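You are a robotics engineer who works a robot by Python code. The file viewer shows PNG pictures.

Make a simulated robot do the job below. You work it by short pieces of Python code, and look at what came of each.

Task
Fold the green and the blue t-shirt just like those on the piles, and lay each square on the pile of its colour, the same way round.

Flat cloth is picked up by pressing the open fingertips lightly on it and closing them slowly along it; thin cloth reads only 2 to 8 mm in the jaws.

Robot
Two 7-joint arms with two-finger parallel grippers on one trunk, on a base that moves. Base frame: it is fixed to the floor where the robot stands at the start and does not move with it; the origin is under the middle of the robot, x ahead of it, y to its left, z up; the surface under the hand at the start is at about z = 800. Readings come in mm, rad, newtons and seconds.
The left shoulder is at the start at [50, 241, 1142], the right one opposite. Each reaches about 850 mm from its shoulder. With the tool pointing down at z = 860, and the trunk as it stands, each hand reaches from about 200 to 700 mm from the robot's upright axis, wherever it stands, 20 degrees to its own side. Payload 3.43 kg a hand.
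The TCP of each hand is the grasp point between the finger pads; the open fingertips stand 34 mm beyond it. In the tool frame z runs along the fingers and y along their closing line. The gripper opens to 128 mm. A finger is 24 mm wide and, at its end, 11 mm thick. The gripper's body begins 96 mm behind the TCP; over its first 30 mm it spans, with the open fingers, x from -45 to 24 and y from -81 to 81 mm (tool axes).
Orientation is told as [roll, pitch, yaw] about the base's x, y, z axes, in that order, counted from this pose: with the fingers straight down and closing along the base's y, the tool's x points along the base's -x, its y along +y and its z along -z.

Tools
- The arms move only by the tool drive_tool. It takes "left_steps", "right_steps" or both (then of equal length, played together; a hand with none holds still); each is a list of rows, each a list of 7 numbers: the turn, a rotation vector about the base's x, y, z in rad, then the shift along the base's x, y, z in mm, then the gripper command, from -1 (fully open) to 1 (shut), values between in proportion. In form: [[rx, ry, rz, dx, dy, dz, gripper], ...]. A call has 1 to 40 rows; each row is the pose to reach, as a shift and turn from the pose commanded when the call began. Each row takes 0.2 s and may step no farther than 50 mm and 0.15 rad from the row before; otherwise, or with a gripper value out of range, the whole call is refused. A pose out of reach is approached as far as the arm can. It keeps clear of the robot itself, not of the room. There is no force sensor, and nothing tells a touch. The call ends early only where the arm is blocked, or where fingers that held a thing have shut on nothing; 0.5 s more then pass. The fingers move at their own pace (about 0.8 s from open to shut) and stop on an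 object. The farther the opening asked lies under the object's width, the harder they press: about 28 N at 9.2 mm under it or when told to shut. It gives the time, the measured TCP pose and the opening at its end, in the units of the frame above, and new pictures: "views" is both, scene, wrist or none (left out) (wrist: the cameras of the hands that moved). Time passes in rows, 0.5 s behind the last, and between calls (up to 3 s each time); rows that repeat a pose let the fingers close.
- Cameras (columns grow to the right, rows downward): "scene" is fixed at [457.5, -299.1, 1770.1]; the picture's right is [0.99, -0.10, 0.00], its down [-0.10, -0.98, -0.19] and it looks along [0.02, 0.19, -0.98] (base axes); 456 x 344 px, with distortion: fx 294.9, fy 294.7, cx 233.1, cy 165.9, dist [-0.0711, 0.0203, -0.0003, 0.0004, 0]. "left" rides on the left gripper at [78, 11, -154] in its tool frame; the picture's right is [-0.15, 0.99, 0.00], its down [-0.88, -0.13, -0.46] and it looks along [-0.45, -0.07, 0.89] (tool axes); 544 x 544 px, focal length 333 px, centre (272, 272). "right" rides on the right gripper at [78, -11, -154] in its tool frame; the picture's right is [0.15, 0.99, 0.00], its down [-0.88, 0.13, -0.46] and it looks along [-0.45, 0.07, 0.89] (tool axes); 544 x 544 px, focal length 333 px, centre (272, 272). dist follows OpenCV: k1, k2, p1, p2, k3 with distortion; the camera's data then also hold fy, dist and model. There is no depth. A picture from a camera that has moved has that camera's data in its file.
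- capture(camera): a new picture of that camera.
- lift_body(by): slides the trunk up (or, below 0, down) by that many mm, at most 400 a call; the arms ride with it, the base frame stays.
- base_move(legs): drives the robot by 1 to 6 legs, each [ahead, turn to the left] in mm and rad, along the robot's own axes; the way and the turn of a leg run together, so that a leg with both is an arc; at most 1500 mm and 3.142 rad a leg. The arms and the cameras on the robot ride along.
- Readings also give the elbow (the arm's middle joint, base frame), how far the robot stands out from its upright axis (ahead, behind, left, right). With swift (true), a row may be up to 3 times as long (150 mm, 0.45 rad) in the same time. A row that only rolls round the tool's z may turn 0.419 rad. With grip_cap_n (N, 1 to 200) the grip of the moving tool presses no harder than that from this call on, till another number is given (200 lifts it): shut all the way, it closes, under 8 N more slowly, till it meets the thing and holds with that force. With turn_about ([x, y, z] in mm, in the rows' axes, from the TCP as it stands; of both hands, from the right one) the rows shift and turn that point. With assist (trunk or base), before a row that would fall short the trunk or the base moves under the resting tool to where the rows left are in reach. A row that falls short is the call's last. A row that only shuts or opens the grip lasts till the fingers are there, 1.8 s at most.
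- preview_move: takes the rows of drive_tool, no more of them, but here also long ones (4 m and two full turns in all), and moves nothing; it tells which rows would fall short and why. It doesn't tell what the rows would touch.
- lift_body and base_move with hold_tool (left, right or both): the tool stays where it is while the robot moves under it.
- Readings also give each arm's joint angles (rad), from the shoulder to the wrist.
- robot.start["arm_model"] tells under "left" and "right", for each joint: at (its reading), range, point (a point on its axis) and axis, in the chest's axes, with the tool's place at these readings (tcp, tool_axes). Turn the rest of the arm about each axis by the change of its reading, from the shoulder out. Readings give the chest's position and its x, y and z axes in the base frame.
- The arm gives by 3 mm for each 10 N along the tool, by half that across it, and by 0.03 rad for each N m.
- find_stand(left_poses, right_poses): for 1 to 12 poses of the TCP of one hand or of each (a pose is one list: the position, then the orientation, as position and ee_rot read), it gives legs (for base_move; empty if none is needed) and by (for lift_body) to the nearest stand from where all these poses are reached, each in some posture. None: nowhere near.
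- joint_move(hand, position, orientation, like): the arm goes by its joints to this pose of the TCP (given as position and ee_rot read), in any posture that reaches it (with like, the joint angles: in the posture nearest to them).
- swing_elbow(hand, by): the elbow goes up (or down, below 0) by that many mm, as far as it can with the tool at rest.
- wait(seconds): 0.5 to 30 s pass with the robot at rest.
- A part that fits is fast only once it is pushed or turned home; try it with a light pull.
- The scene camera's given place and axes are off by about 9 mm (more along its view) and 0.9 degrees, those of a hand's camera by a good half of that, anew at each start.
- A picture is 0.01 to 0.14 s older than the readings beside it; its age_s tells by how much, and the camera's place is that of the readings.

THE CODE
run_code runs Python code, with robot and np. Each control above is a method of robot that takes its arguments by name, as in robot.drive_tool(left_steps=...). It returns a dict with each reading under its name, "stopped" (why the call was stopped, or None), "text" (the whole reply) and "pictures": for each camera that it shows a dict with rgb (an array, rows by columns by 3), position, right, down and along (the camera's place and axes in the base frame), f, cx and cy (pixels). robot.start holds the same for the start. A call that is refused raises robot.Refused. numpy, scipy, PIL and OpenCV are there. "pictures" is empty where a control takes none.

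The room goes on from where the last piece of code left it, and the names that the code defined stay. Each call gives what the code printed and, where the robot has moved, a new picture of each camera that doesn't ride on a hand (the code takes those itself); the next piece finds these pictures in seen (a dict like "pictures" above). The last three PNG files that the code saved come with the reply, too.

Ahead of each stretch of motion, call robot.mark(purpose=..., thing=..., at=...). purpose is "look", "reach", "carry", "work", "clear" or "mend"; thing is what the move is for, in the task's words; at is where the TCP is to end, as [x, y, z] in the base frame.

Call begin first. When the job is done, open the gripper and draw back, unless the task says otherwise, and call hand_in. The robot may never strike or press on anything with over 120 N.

Request:
begin()

```text
The code runs in /workdir/runs/start0.
clock: 0.0
left_position: [281.2, 117.5, 1108.8]
left_ee_rot: [-0.002, 0.0, 0.0]
left_grip_width: 128.0
left_joint angles: [2.025, 0.625, -1.285, 2.128, -0.948, 1.808, -1.506]
left_elbow: [283.0, 407.0, 1263.0]
right_position: [416.4, -142.4, 1068.6]
right_ee_rot: [-0.002, 0.003, 0.0]
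right_grip_width: 128.0
right_joint angles: [2.056, 0.63, -1.658, 1.787, -1.143, 1.684, -1.977]
right_elbow: [283.0, -408.0, 1263.0]
trunk travel left (down, up): [-313.0, 88.0]
robot x, y, heading: [-0.7, 0.4, 0.001]
stands out: [460.0, 280.0, 470.0, 470.0]
chest position: [-0.0, -0.0, 1142.2]
chest axes: [[1.0, 0.0, 0.0], [0.0, 1.0, 0.0], [0.0, 0.0, 1.0]]
at 0 s; pictures: scene
```

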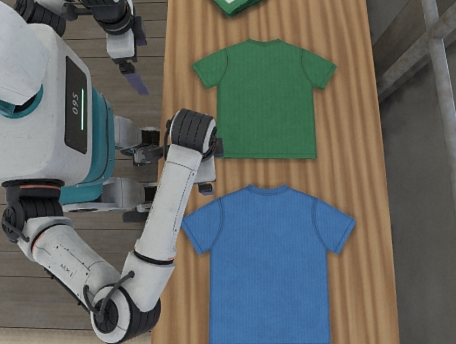

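```python
from PIL import Image
import cv2
print(robot.start.keys())
print(robot.start['text'])
P={}
for c in ['scene','left','right']:
    r=robot.capture(camera=c)
    p=r['pictures'][c]; P[c]=p
    print(c,{k:v for k,v in p.items() if k!='rgb'})
    im=Image.fromarray(p['rgb'])
    if c=='scene': im=im.resize((1368,1032),Image.LANCZOS)
    else: im=im.resize((1088,1088),Image.LANCZOS)
    im.save(f'{c}.png')
print(robot.start['arm_model'])
```

```text
dict_keys(['stopped', 'text', 'clock', 'left_position', 'left_ee_rot', 'left_grip_width', 'left_joint angles', 'left_elbow', 'right_position', 'right_ee_rot', 'right_grip_width', 'right_joint angles', 'right_elbow', 'trunk travel left (down, up)', 'robot x, y, heading', 'stands out', 'chest position', 'chest axes', 'pictures', 'arm_model'])
clock: 0.0
left_position: [281.2, 117.5, 1108.8]
left_ee_rot: [-0.002, 0.0, 0.0]
left_grip_width: 128.0
left_joint angles: [2.025, 0.625, -1.285, 2.128, -0.948, 1.808, -1.506]
left_elbow: [283.0, 407.0, 1263.0]
right_position: [416.4, -142.4, 1068.6]
right_ee_rot: [-0.002, 0.003, 0.0]
right_grip_width: 128.0
right_joint angles: [2.056, 0.63, -1.658, 1.787, -1.143, 1.684, -1.977]
right_elbow: [283.0, -408.0, 1263.0]
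trunk travel left (down, up): [-313.0, 88.0]
robot x, y, heading: [-0.7, 0.4, 0.001]
stands out: [460.0, 280.0, 470.0, 470.0]
chest position: [-0.0, -0.0, 1142.2]
chest axes: [[1.0, 0.0, 0.0], [0.0, 1.0, 0.0], [0.0, 0.0, 1.0]]
scene {'position': array([ 457.5, -299.1, 1770.1]), 'right': array([ 0.9947, -0.103 ,  0.    ]), 'down': array([-0.1011, -0.9762, -0.192 ]), 'along': array([ 0.0198,  0.191 , -0.9814]), 'f': 294.9, 'cx': 233.1, 'cy': 165.9, 'fy': 294.7, 'dist': array([-0.0711,  0.0203, -0.0003,  0.0004,  0.    ]), 'model': 'radial', 'age_s': 0.102}
left {'position': array([ 202.9,  129.3, 1263.2]), 'right': array([ 0.1469,  0.9892, -0.0022]), 'down': array([ 0.881 , -0.1298,  0.455 ]), 'along': array([ 0.4498, -0.0688, -0.8905]), 'f': 332.7, 'cx': 272.0, 'cy': 272.0, 'age_s': 0.037}
right {'position': array([ 339.8, -153.6, 1222.9]), 'right': array([-0.1463,  0.9893, -0.0017]), 'down': array([0.8823, 0.1312, 0.4521]), 'along': array([ 0.4475,  0.0647, -0.892 ]), 'f': 332.7, 'cx': 272.0, 'cy': 272.0, 'age_s': 0.052}
{'left': {'at': [2.02545, 0.62518, -1.28474, 2.12756, -0.94806, 1.80816, -1.50674], 'range': [[-1.15192, 2.96706], [-0.40143, 2.56563], [-2.56563, 2.56563], [0.03491, 2.51327], [-2.86234, 2.86234], [-2.00713, 2.00713], [-3.00197, 3.00197]], 'point': [[50.0, 176.8, 0.0], [50.0, 241.2, 0.0], [117.8, 295.6, 33.1], [283.5, 407.0, 120.4], [293.9, 315.6, 154.4], [281.3, 117.8, 202.6], [281.3, 117.7, 147.6]], 'axis': [[0.0, -1.0, 0.0], [-0.4391, 0.0, 0.8984], [-0.7285, -0.5852, -0.3561], [0.5696, -0.2288, -0.7894], [0.0619, 0.9697, -0.2364], [0.998, -0.0638, -0.0002], [0.0003, 0.0012, 1.0]], 'slides': [False, False, False, False, False, False, False], 'tcp': [281.2, 117.5, -33.4], 'tool_axes': [[-1.0, -0.0002, 0.0003], [-0.0002, 1.0, -0.0012], [-0.0003, -0.0012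, -1.0]]}, 'right': {'at': [2.05635, 0.63024, -1.65789, 1.78757, -1.14302, 1.68494, -1.97763], 'range': [[-1.15192, 2.96706], [-0.40143, 2.56563], [-2.56563, 2.56563], [0.03491, 2.51327], [-2.86234, 2.86234], [-2.00713, 2.00713], [-3.00197, 3.00197]], 'point': [[50.0, -176.7, 0.0], [50.0, -241.1, 0.0], [116.5, -296.0, 35.1], [282.7, -407.7, 120.8], [336.8, -328.2, 139.7], [417.0, -142.0, 162.4], [416.8, -142.1, 107.4]], 'axis': [[0.0, -1.0, 0.0], [0.4666, 0.0, -0.8844], [0.7145, -0.5893, 0.377], [-0.4195, 0.0703, 0.905], [0.3931, 0.9127, 0.1113], [-0.9185, 0.3954, 0.0019], [-0.0028, -0.0017, -1.0]], 'slides': [False, False, False, False, False, False, False], 'tcp': [416.3, -142.4, -73.6], 'tool_axes': [[-1.0, -0.0004, 0.0028], [-0.0004, 1.0, -0.0017], [-0.0028, -0.0017, -1.0]]}}
at 0 s; pictures: scene.png, left.png, right.png
```

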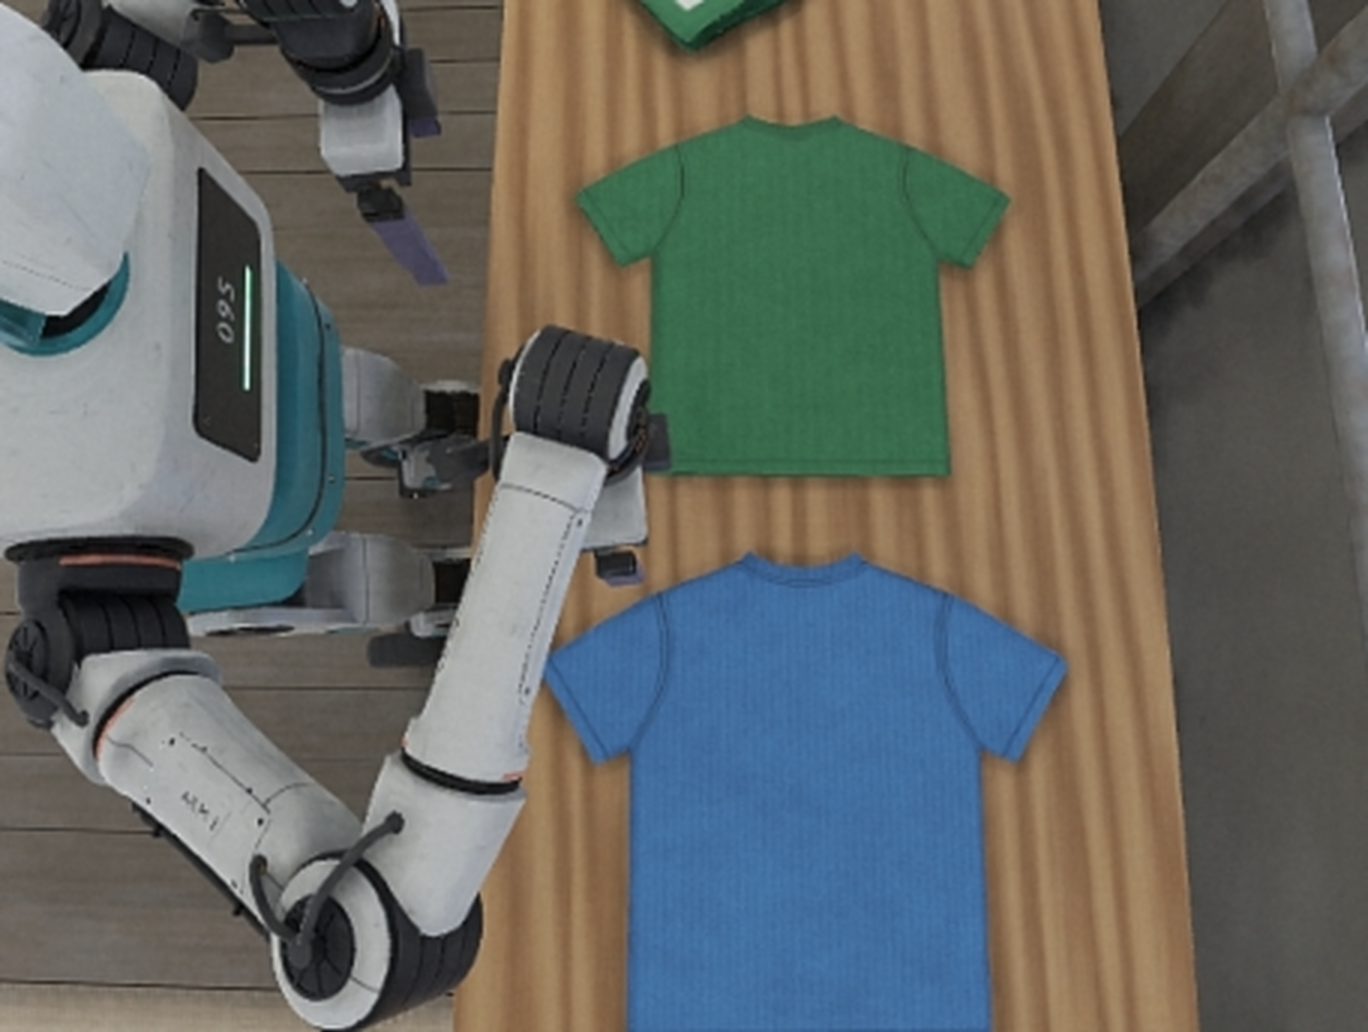

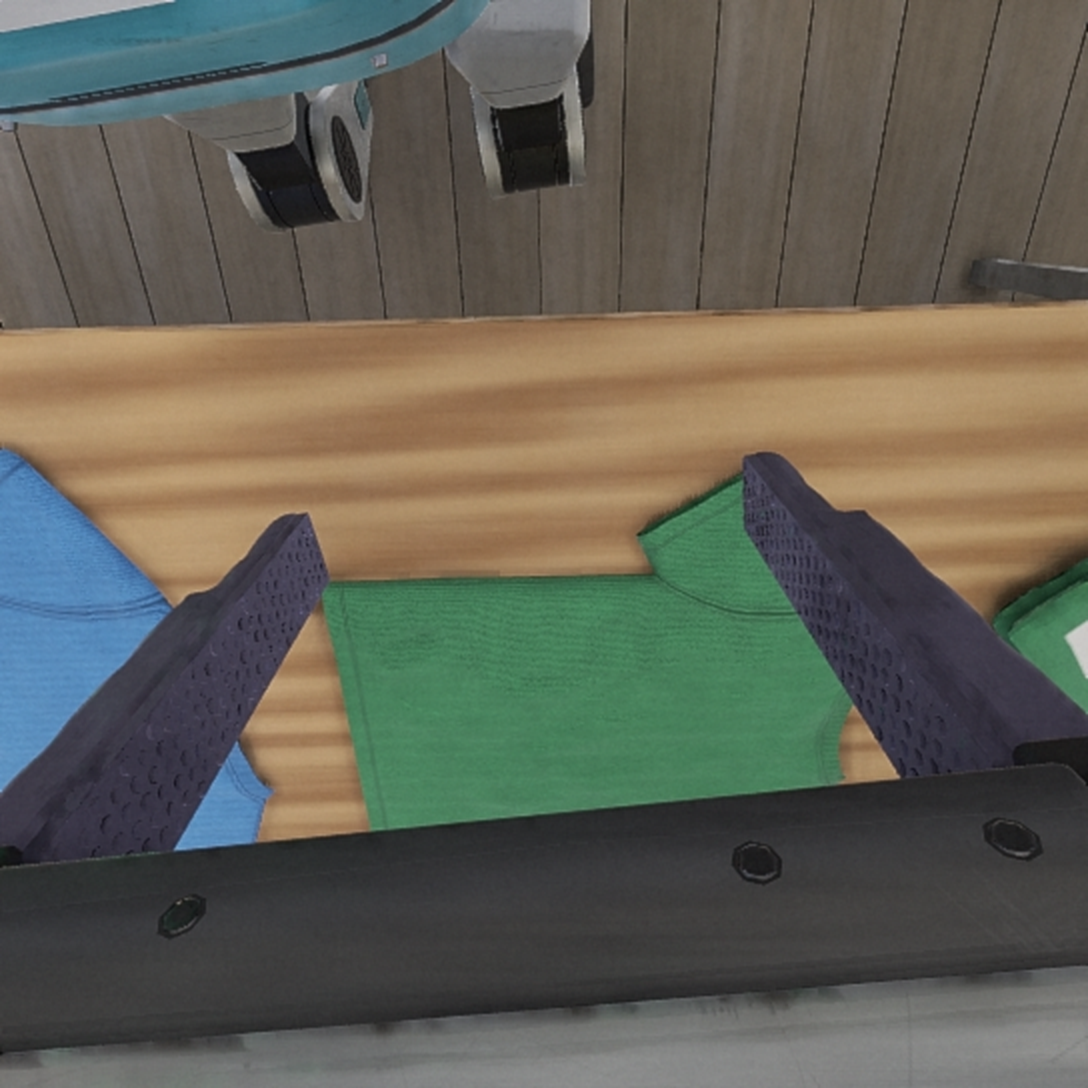

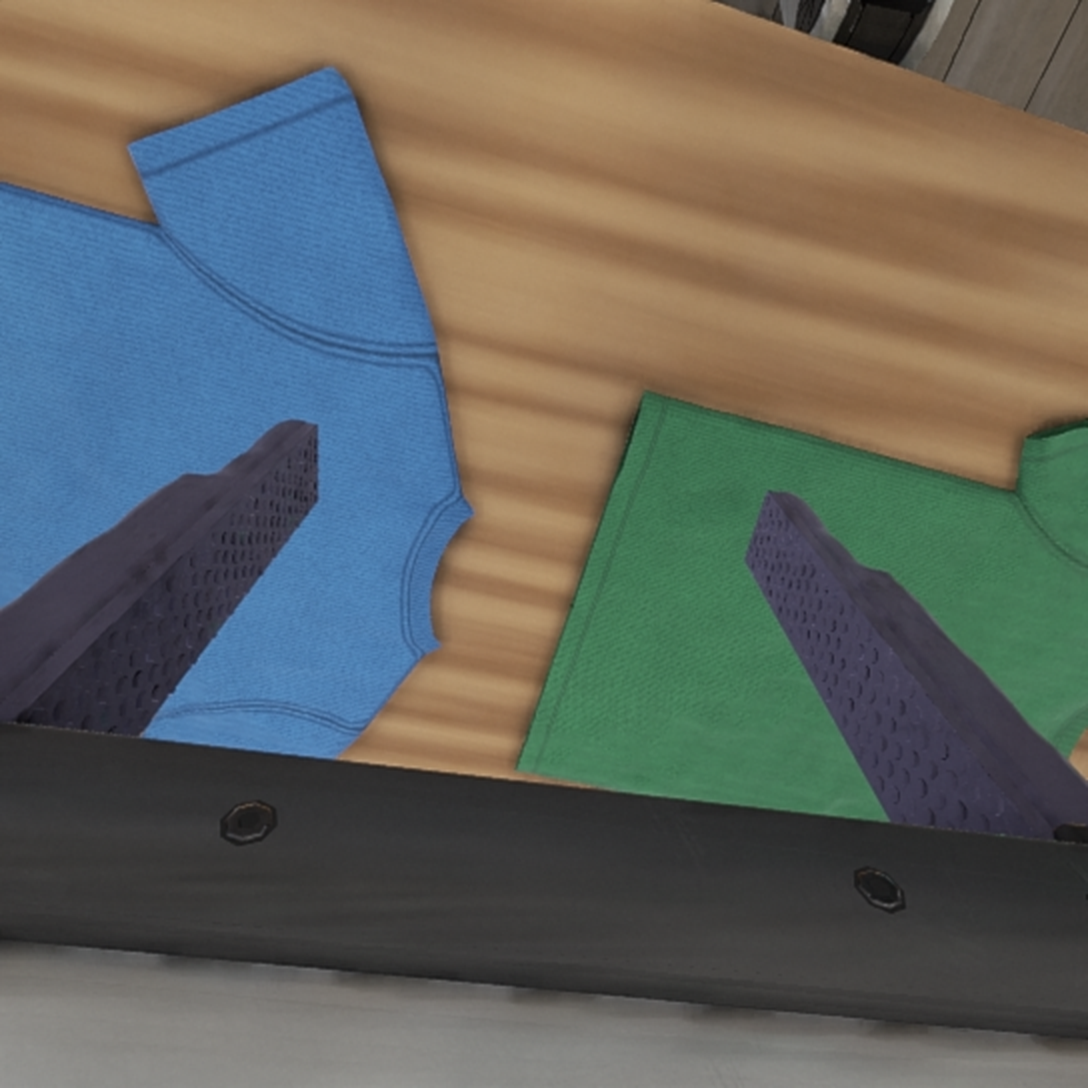

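```python
from PIL import ImageDraw
def proj(p,X):
    X=np.asarray(X,float); d=X-p['position']
    x=d@p['right']; y=d@p['down']; z=d@p['along']
    z=np.where(z<1,np.nan,z)
    x=x/z;y=y/z
    if 'dist' in p:
        k1,k2,p1,p2,k3=p['dist']; r2=x*x+y*y
        s=1+k1*r2+k2*r2*r2+k3*r2**3
        x,y=x*s+2*p1*x*y+p2*(r2+2*x*x), y*s+p1*(r2+2*y*y)+2*p2*x*y
    return np.stack([p['f']*x+p['cx'],p.get('fy',p['f'])*y+p['cy']],-1)
def ray(p,u,v):
    if 'dist' in p:
        K=np.array([[p['f'],0,p['cx']],[0,p.get('fy',p['f']),p['cy']],[0,0,1]])
        x,y=cv2.undistortPoints(np.array([[[u,v]]],float),K,np.array(p['dist']))[0,0]
    else: x,y=(u-p['cx'])/p['f'],(v-p['cy'])/p['f']
    d=x*p['right']+y*p['down']+p['along']
    return d/np.linalg.norm(d)
def onz(p,u,v,z=800):
    d=ray(p,u,v); return p['position']+d*(z-p['position'][2])/d[2]
def tri(obs):
    A=np.zeros((3,3));b=np.zeros(3)
    for p,u,v in obs:
        d=ray(p,u,v);M=np.eye(3)-np.outer(d,d);A+=M;b+=M@p['position']
    X=np.linalg.solve(A,b)
    return X,[np.round(proj(p,X)-[u,v],1) for p,u,v in obs]
def ortho(p,xr,yr,z=800,s=1.0,grid=50,name=None):
    # picture: x to the right, y up
    xs=np.arange(xr[0],xr[1],1/s); ys=np.arange(yr[1],yr[0],-1/s)
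    X,Y=np.meshgrid(xs,ys)
    uv=proj(p,np.stack([X,Y,np.full_like(X,z)],-1))
    uv=np.nan_to_num(uv,nan=-10).astype(np.float32)
    im=cv2.remap(p['rgb'],uv[...,0],uv[...,1],cv2.INTER_CUBIC)
    raw=im.copy()
    I=Image.fromarray(im); D=ImageDraw.Draw(I,'RGBA')
    if grid:
        for x in range(int(np.ceil(xr[0]/grid)*grid),int(xr[1]),grid):
            D.line([((x-xr[0])*s,0),((x-xr[0])*s,I.size[1])],fill=(255,255,255,60)); D.text(((x-xr[0])*s+2,2),str(x),fill=(255,255,0,255))
        for y in range(int(np.ceil(yr[0]/grid)*grid),int(yr[1]),grid):
            D.line([(0,(yr[1]-y)*s),(I.size[0],(yr[1]-y)*s)],fill=(255,255,255,60)); D.text((2,(yr[1]-y)*s+2),str(y),fill=(255,255,0,255))
    if name: I.save(name)
    return I,raw
ortho(P['scene'],(150,1100),(-750,550),name='o1.png');
ortho(P['left'],(150,1100),(-450,750),name='o2.png');
ortho(P['right'],(150,1100),(-650,350),name='o3.png');
# triangulate green hem corner, armpit
print(tri([(P['left'],323/2,582/2),(P['right'],645/2,391/2)]))
print(tri([(P['left'],655/2,574/2),(P['right'],1016/2,490/2),(P['scene'],651/3,258/3)]))
print(tri([(P['left'],271/2,793/2),(P['right'],473/2,513/2),(P['scene'],749/3,552/3)]))
```

```text
(array([431.42702742, -78.22177577, 821.60092619]), [array([-0.8, -1.2]), array([0.5, 1.8])])
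(array([454.460574  , 170.49218819, 829.39672459]), [array([-2.8, -2.3]), array([3.4, 0.1]), array([ 1.2, -0.4])])
(array([ 529.55938032, -164.63186278,  883.66767911]), [array([-22.9, -23.6]), array([ 2.7, 26.3]), array([ 2.4, -7.7])])
at 0 s; pictures: o1.png, o2.png, o3.png
```

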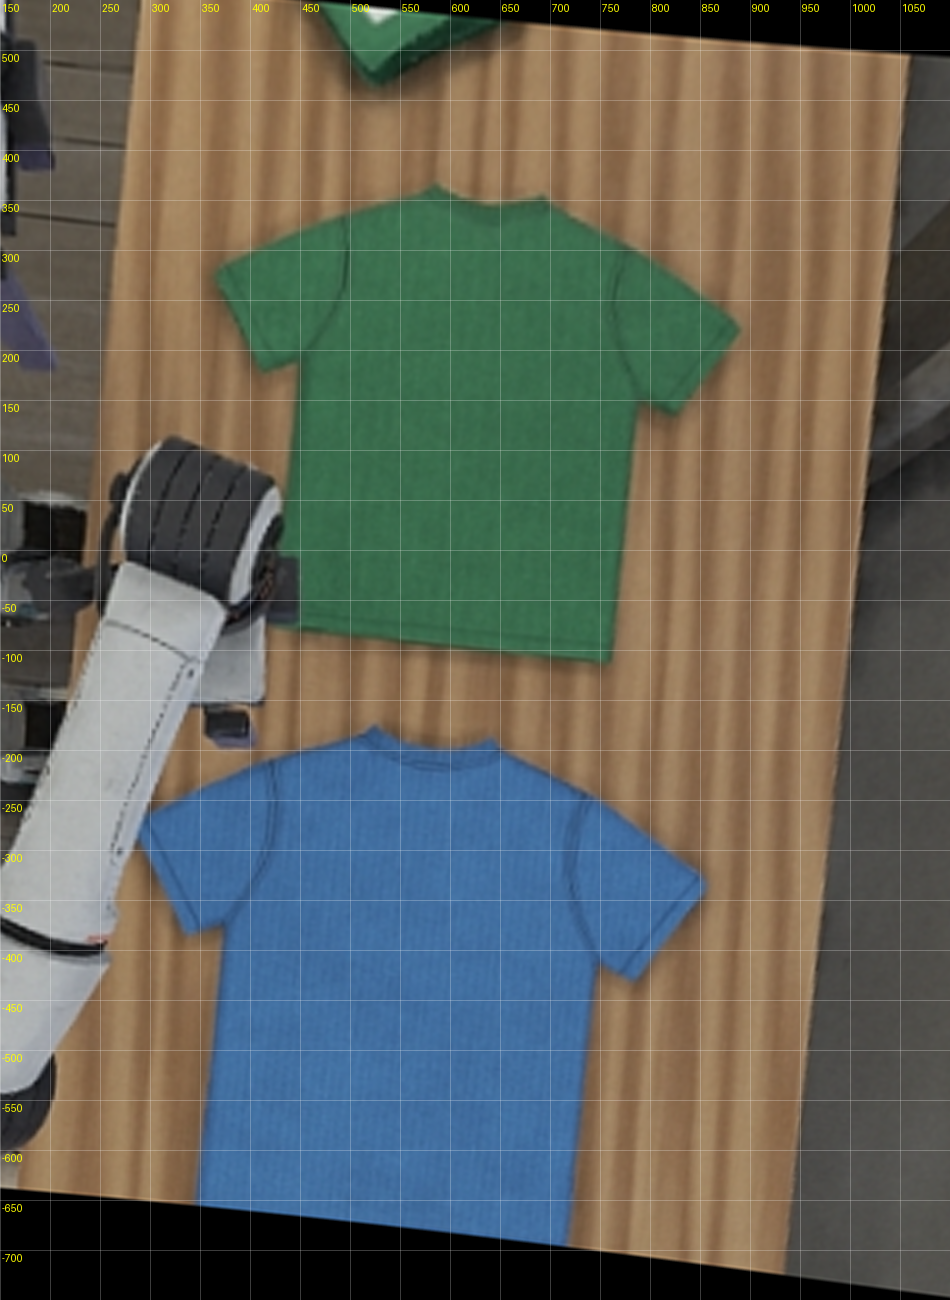

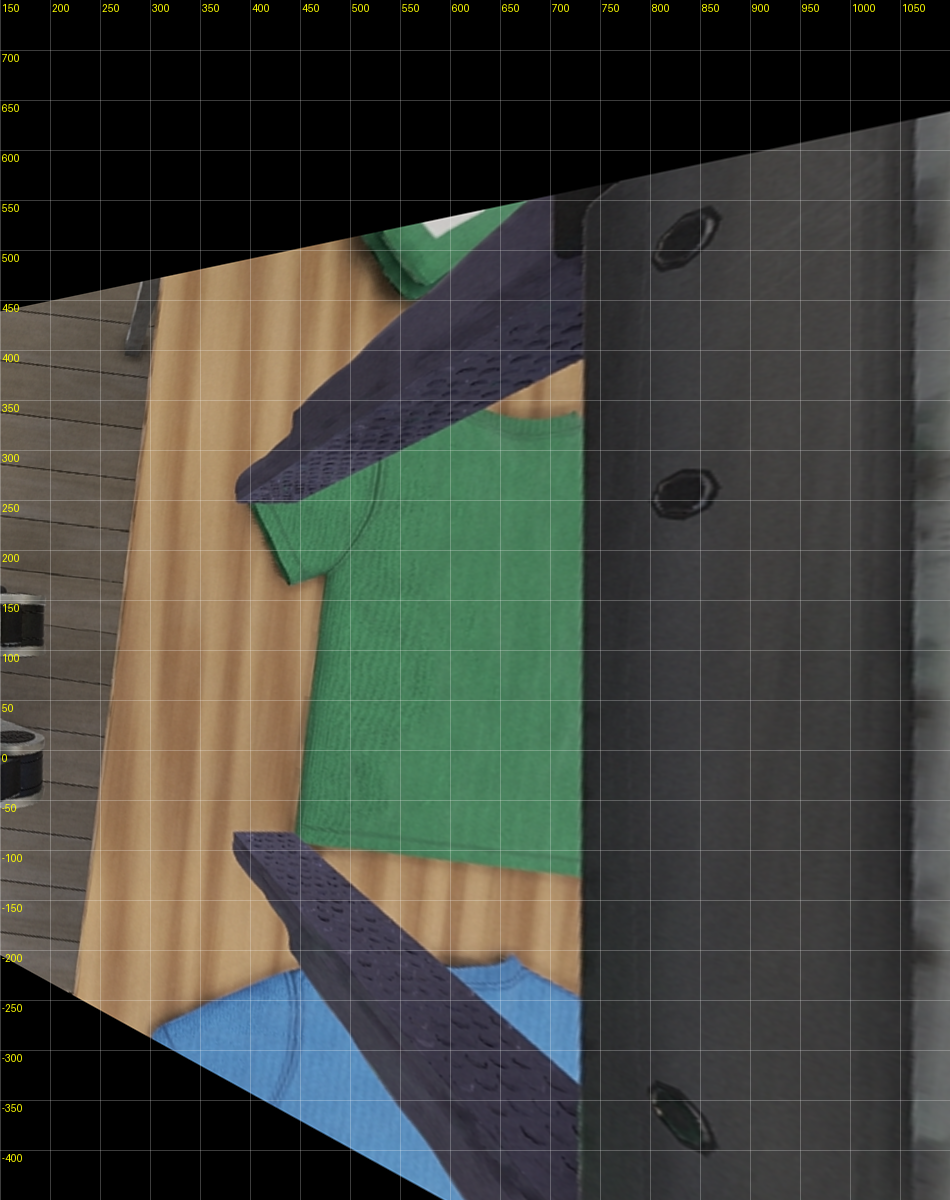

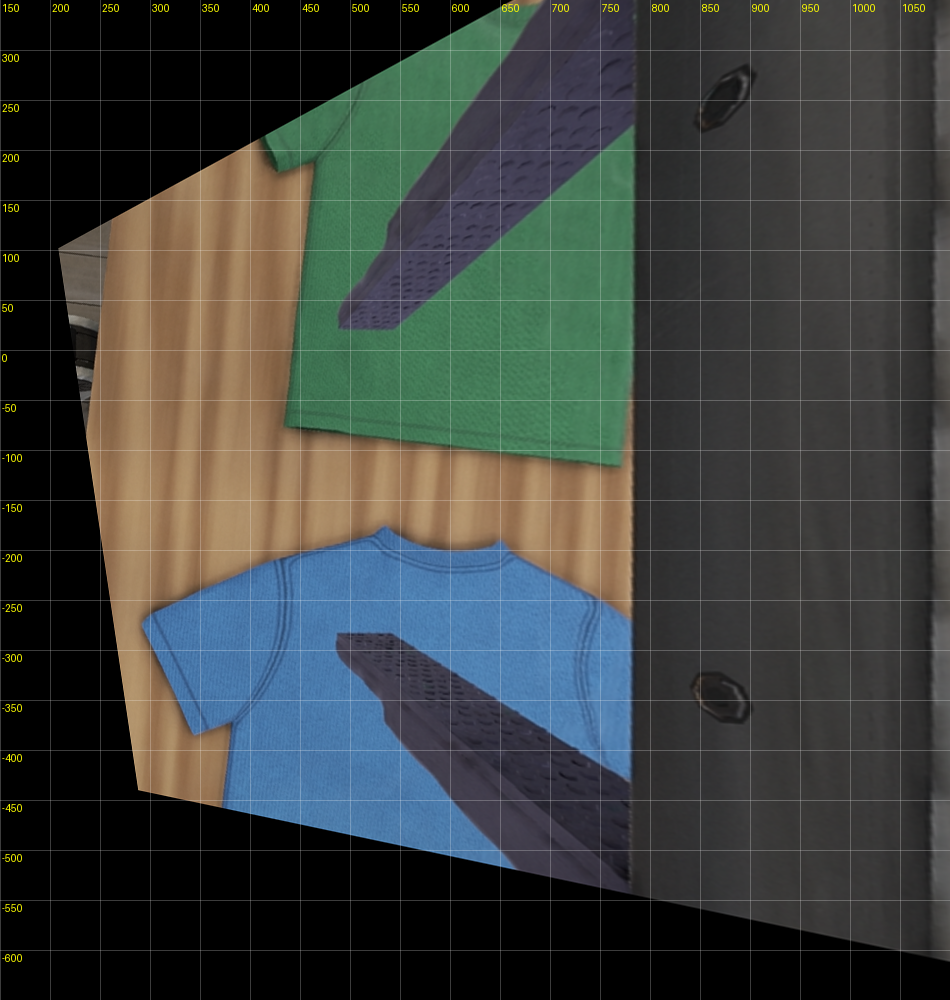

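```python
from scipy.spatial.transform import Rotation as Rot, Slerp
R0=np.diag([-1.,1,-1])
def eul(r,p,y): return Rot.from_euler('xyz',[r,p,y])
def ori(yaw=0,tilt=0,roll=0):
    # degrees; tilt>0: fingers lean towards the heading 'yaw'
    return eul(np.radians(roll),np.radians(-tilt),np.radians(yaw))
last=robot.start
CMD={h:[np.array(last[h+'_position'],float),eul(*last[h+'_ee_rot']),-1.0] for h in ('left','right')}
def sync(r=None,hands=('left','right')):
    r=r or last
    for h in hands:
        CMD[h][0]=np.array(r[h+'_position'],float);CMD[h][1]=eul(*r[h+'_ee_rot'])
def seg(a,b,n,ease=False):
    s=Slerp([0,1],Rot.concatenate([a[1],b[1]])); out=[]
    for i in range(1,n+1):
        t=i/n
        if ease: t=0.5*t+0.5*(0.5-0.5*np.cos(np.pi*t))
        out.append([np.asarray(a[0])*(1-t)+np.asarray(b[0],float)*t,s(min(t,1)),a[2]*(1-t)+b[2]*t])
    return out
def nrows(a,b,v=38,w=0.11):
    return int(max(1,np.ceil(np.linalg.norm(np.asarray(b[0])-a[0])/v),np.ceil((b[1]*a[1].inv()).magnitude()/w)))
def torows(h,poses):
    p0,r0,_=CMD[h]
    return [list(map(float,np.r_[(q[1]*r0.inv()).as_rotvec(),np.asarray(q[0])-p0,np.clip(q[2],-1,1)])) for q in poses]
def brief(r):
    print('t',r['clock'],'stopped',r['stopped'])
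    for h in ('left','right'):
        print(' ',h,r[h+'_position'],np.round(np.degrees(r[h+'_ee_rot']),1),'w',r[h+'_grip_width'],'q',r[h+'_joint angles'],'el',r[h+'_elbow'])
    print('  base',r['robot x, y, heading'],'chest',r['chest position'],r['trunk travel left (down, up)'])
def prev(L=None,R=None):
    kw={}
    if L: kw['left_steps']=torows('left',L)
    if R: kw['right_steps']=torows('right',R)
    r=robot.preview_move(**kw); print(r['text']); return r
def go(L=None,R=None,views='none',**kw):
    global last
    if L: kw['left_steps']=torows('left',L)
    if R: kw['right_steps']=torows('right',R)
    r=robot.drive_tool(views=views,**kw); last=r
    if L: CMD['left']=[np.array(L[-1][0],float),L[-1][1],L[-1][2]]
    if R: CMD['right']=[np.array(R[-1][0],float),R[-1][1],R[-1][2]]
    brief(r)
    if r['stopped']: print(r['text'])
    return r
tL=[[450,510,1110],ori(25,5),-1]; tR=[[340,-700,1110],ori(-45,12),-1]
n=max(nrows(CMD['left'],tL),nrows(CMD['right'],tR))
L=seg(CMD['left'],tL,n,True);R=seg(CMD['right'],tR,n,True)
prev(L,R);
```

```text
every row is in reach
at 0 s; pictures: scene
```

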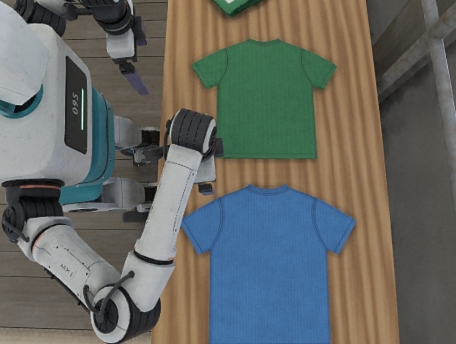

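```python
robot.mark(purpose='look',thing='the piles of folded t-shirts',at=[450,510,1110])
r=go(L,R,views='both')
P1=r['pictures']
def show(p,name,s=2): Image.fromarray(p['rgb']).resize((int(p['rgb'].shape[1]*s),int(p['rgb'].shape[0]*s)),Image.LANCZOS).save(name)
show(P1['left'],'a.png');show(P1['right'],'b.png')
```

```text
t 3.5 stopped None
  left [449.7, 510.8, 1109.4] [ 0.1 -4.9 25. ] w 128.0 q [2.053, 1.197, -1.564, 1.332, -1.555, 1.984, -2.576] el [167.0, 522.0, 1204.0]
  right [339.3, -699.6, 1109.6] [  0.2 -11.9 -45.1] w 128.0 q [2.625, 1.48, -2.018, 1.154, -1.841, 1.96, -2.796] el [80.0, -548.0, 1178.0]
  base [-0.7, 0.4, 0.001] chest [0.1, -0.0, 1142.9] [-313.0, 88.0]
at 4 s; pictures: scene, a.png, b.png
```

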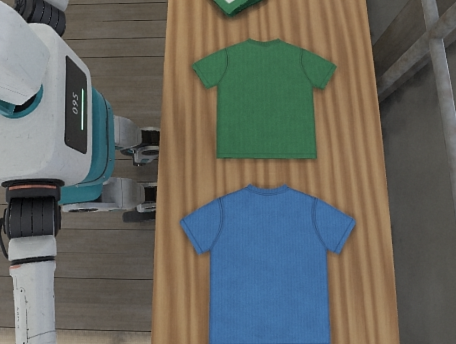

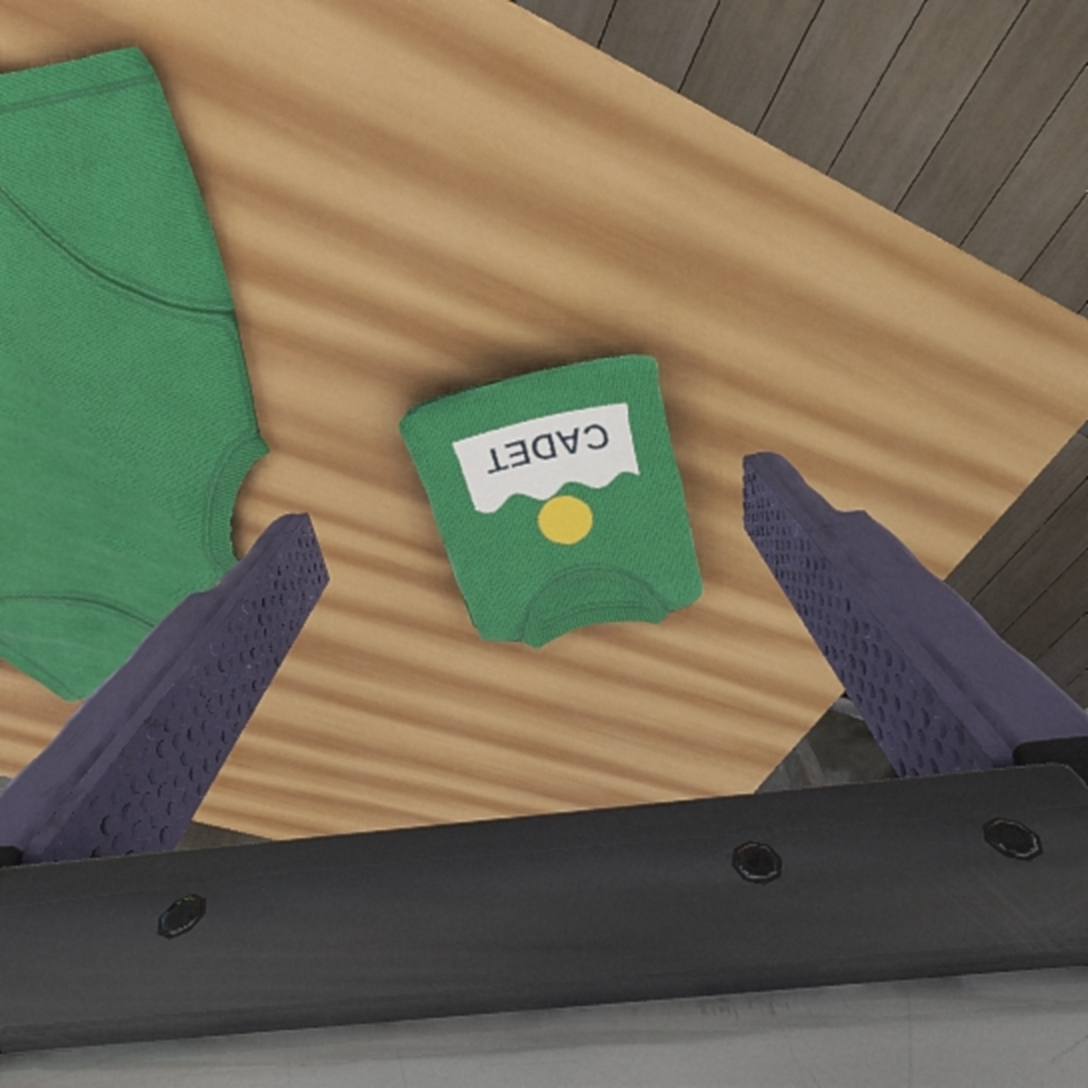

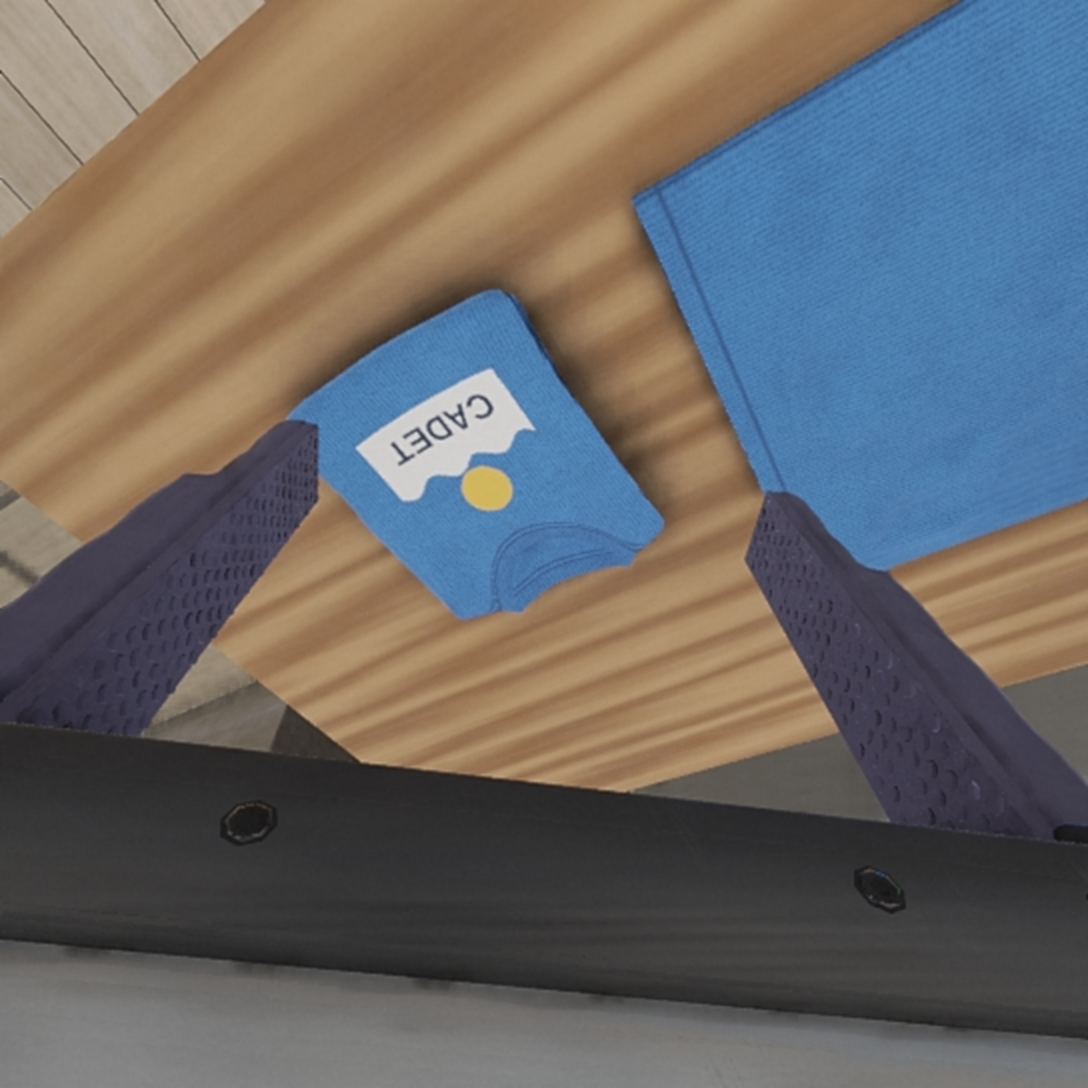

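```python
S1=P1['scene']
show(S1,'s.png',3)
print('green collar near',tri([(P1['left'],270/2,451/2),(S1,749/3,115/3)]))
print('green sleeve tip',tri([(P1['left'],136/2,46/2),(S1,577/3,192/3)]))
print('green pile print corner',tri([(P1['left'],452/2,442/2),(S1,688/3,9/3),(P['left'],1065/2,636/2)]))
ortho(P1['left'],(300,900),(200,900),z=850,s=1.5,name='o1.png');
ortho(P1['right'],(200,850),(-1200,-500),z=850,s=1.5,name='o2.png');
```

```text
green collar near (array([592.40228267, 355.7886924 , 818.6395239 ]), [array([-1. , -5.5]), array([ 1.8, -1.3])])
green sleeve tip (array([377.77767197, 270.99010873, 817.22937054]), [array([-1.2, -9. ]), array([ 2.1, -0.5])])
green pile print corner (array([533.6226672 , 473.5077341 , 860.27362664]), [array([-4.2, -5.4]), array([2.7, 0.1]), array([ 7.6, -2.4])])
at 4 s; pictures: s.png, o1.png, o2.png
```

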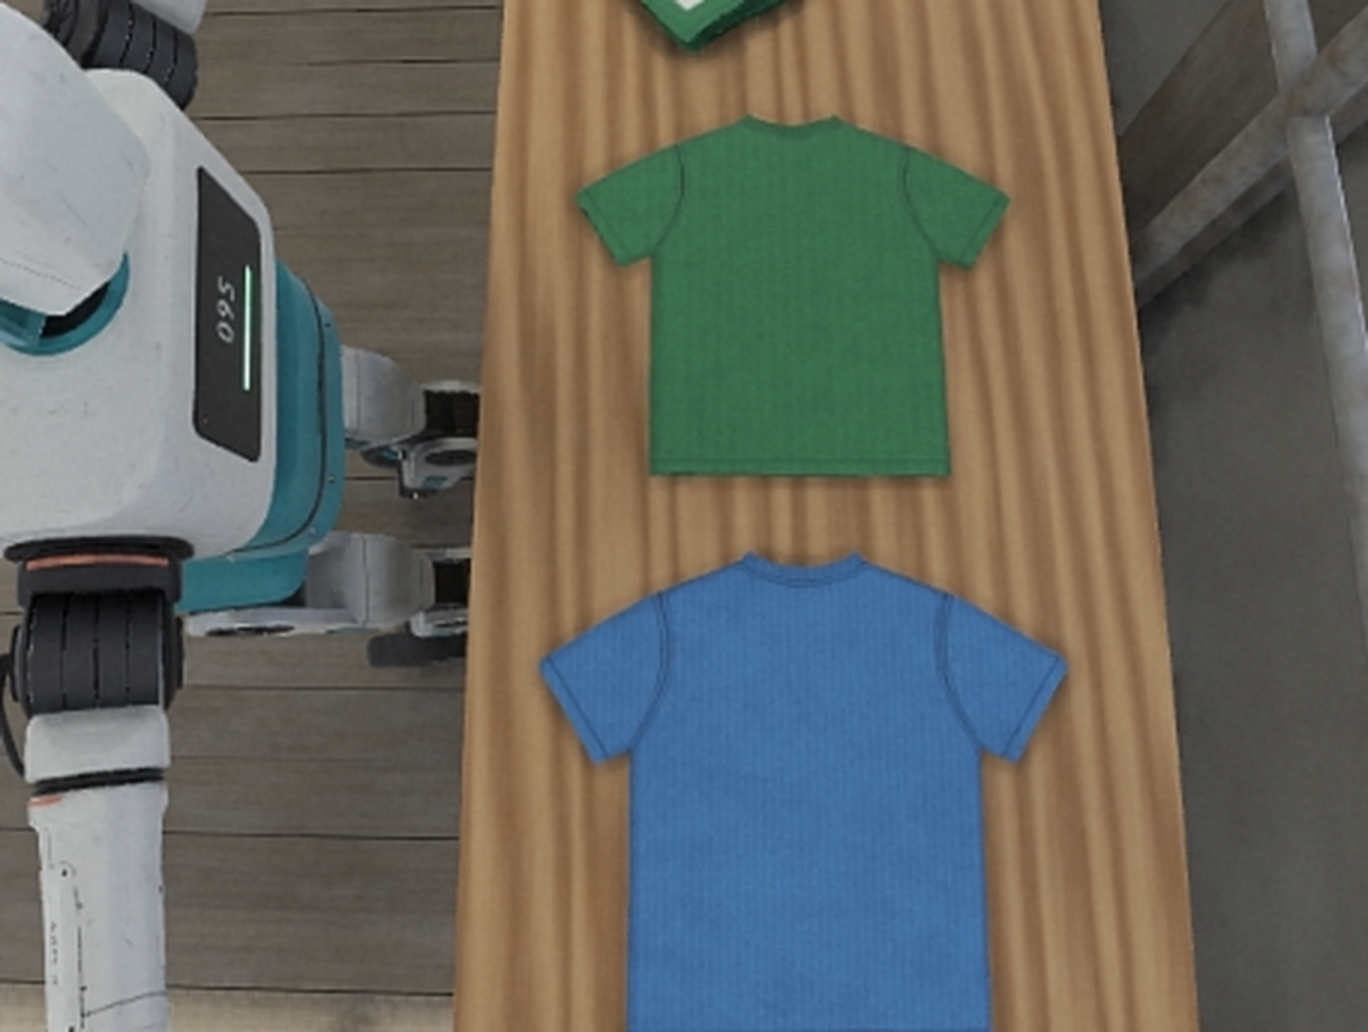

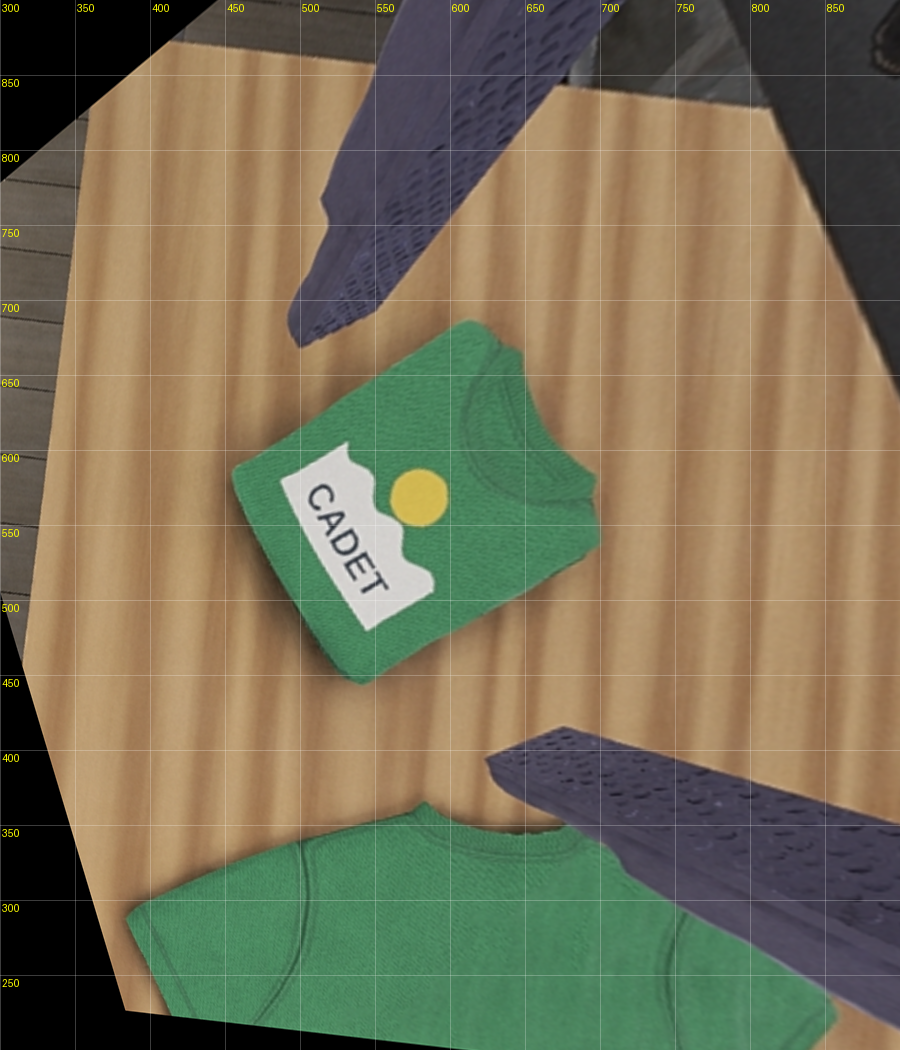

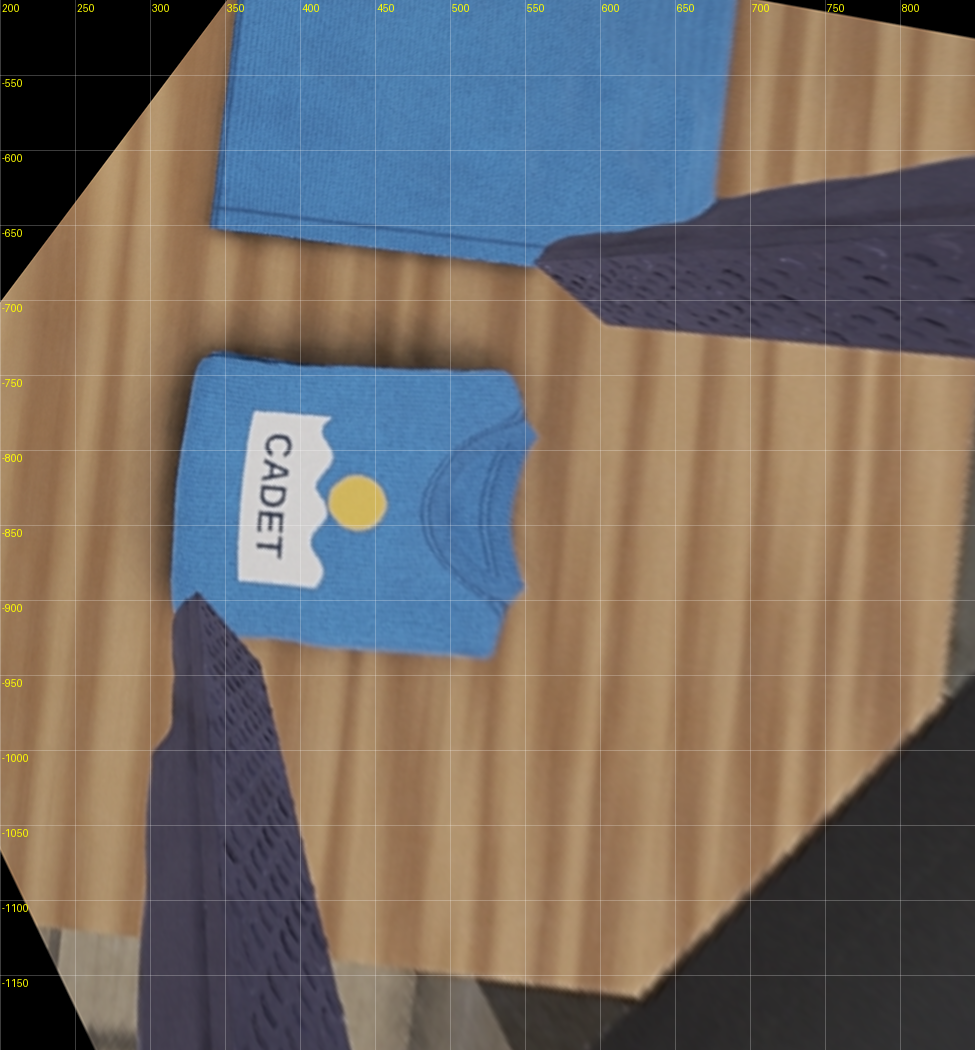

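```python
views={'S':S1,'L0':P['left'],'R0':P['right'],'L1':P1['left'],'R1':P1['right']}
tool0={'L0':(robot.start['left_position'],robot.start['left_ee_rot']),'R0':(robot.start['right_position'],robot.start['right_ee_rot']),
 'L1':(last['left_position'],last['left_ee_rot']),'R1':(last['right_position'],last['right_ee_rot'])}
def toolR(e): return eul(*e).as_matrix()@R0
for k in ['L0','R0']:
    pos,e=tool0[k];Rm=toolR(e)
    for y in (-64,64):
        for x in (-12,12):
            print(k,x,y,2*proj(views[k],np.array(pos)+Rm@[x,y,34]))
def crop(p,u,v,h=20,s=10):
    M=np.array([[1/s,0,u-h],[0,1/s,v-h]])
    return cv2.warpAffine(p['rgb'],M,(2*h*s,2*h*s),flags=cv2.INTER_CUBIC|cv2.WARP_INVERSE_MAP)
ims=[crop(P['left'],155,270,30,8),crop(P['left'],380,245,30,8),crop(P['right'],152,230,30,8),crop(P['right'],383,265,30,8)]
Image.fromarray(np.vstack([np.hstack(ims[:2]),np.hstack(ims[2:])])).save('f.png')
print('knee',tri([(P['left'],535/2,160/2),(S1,455/3,410/3)]))
print(last['stands out'])
```

```text
L0 -12 -64 [352.72851393 555.65103451]
L0 12 -64 [330.96827565 486.86165565]
L0 -12 64 [755.8761453  501.81021858]
L0 12 64 [755.57381107 426.98678311]
R0 -12 -64 [332.28132839 498.53567577]
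R0 12 -64 [332.53391516 423.19939999]
R0 -12 64 [737.13777179 552.5587125 ]
R0 12 64 [759.05863378 483.29251679]
knee (array([151.92496126, 117.18684616, 528.62722749]), [array([-4.9, -6.7]), array([ 2.7, -1.9])])
[500.0, 280.0, 590.0, 770.0]
at 4 s; pictures: f.png
```

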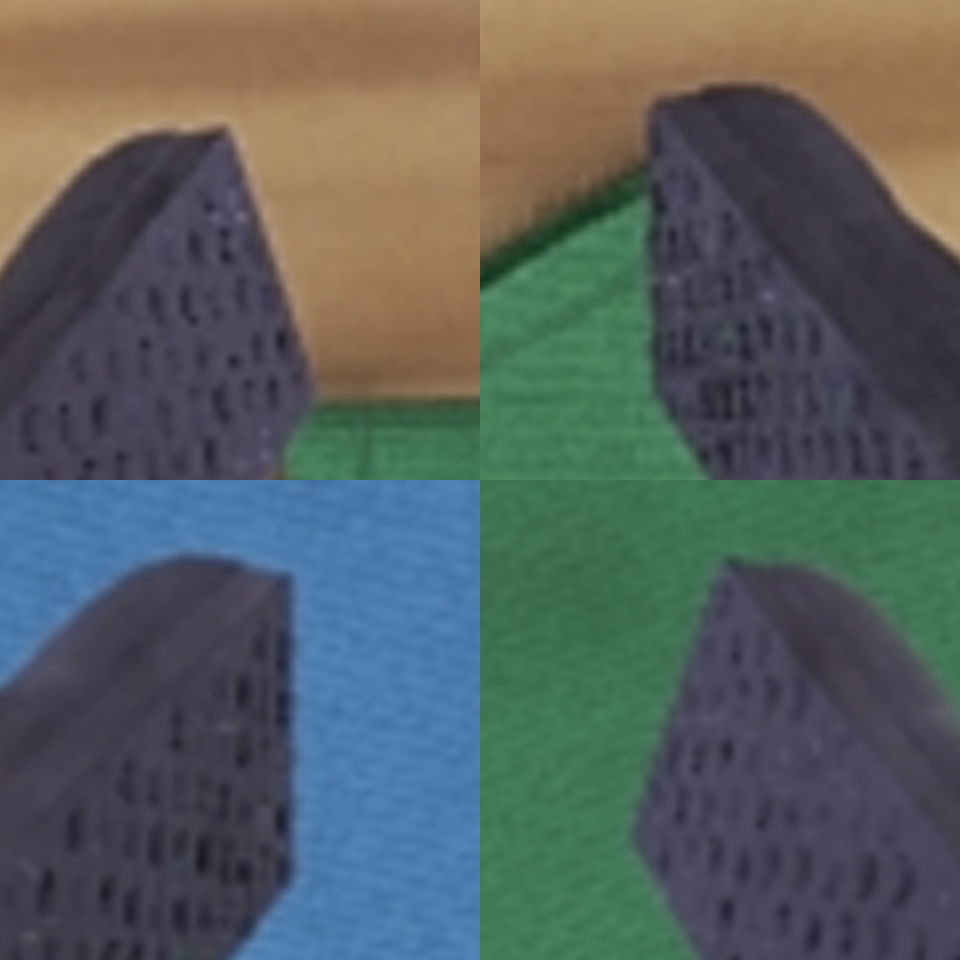

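```python
from scipy.optimize import least_squares
# rough features in native px
F={
'g_hemN':{'S':(651/3,474/3),'L0':(323/2,582/2),'R0':(645/2,391/2)},
'g_hemF':{'S':(949/3,476/3),'R0':(519/2,768/2)},
'g_pitN':{'S':(652/3,258/3),'L0':(655/2,574/2),'R0':(1016/2,490/2)},
'g_cufN':{'S':(622/3,266/3),'L0':(640/2,535/2),'R0':(1028/2,437/2)},
'g_tipN':{'S':(577/3,196/3),'L1':(136/2,46/2)},
'g_tipF':{'S':(1011/3,198/3),'L1':(72/2,701/2)},
'g_shoN':{'S':(680/3,144/3),'L1':(233/2,314/2)},
'g_colN':{'S':(749/3,115/3),'L1':(270/2,451/2)},
'g_colF':{'S':(836/3,116/3),'L0':(844/2,779/2)},
'b_colN':{'S':(749/3,552/3),'R0':(473/2,513/2)},
'b_colF':{'S':(856/3,553/3),'L0':(271/2,793/2),'R0':(439/2,645/2)},
'b_shoN':{'S':(663/3,592/3),'L0':(170/2,606/2),'R0':(438/2,352/2)},
'b_shoF':{'S':(946/3,593/3),'R0':(368/2,726/2)},
'b_tipN':{'S':(539/3,664/3),'R0':(332/2,66/2),'L0':(4/2,447/2)},
'b_cufN':{'S':(595/3,763/3),'R0':(128/2,146/2)},
'b_pitN':{'S':(631/3,751/3),'R0':(159/2,226/2)},
}
tiles=[]
for k,o in F.items():
    row=[]
    for v in list(o)[:3]:
        h=8 if v=='S' else 16
        c=crop(views[v],*o[v],h=h,s=80//h).copy()
        cv2.drawMarker(c,(80,80),(255,0,0),cv2.MARKER_CROSS,9,1); cv2.putText(c,k+' '+v,(2,12),0,0.4,(255,255,0),1)
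        row.append(c)
    while len(row)<3: row.append(np.zeros((160,160,3),np.uint8))
    tiles.append(np.hstack(row))
Image.fromarray(np.hstack([np.vstack(tiles[:8]),np.vstack(tiles[8:])])).save('f.png')
```

```text
at 4 s; pictures: f.png
```

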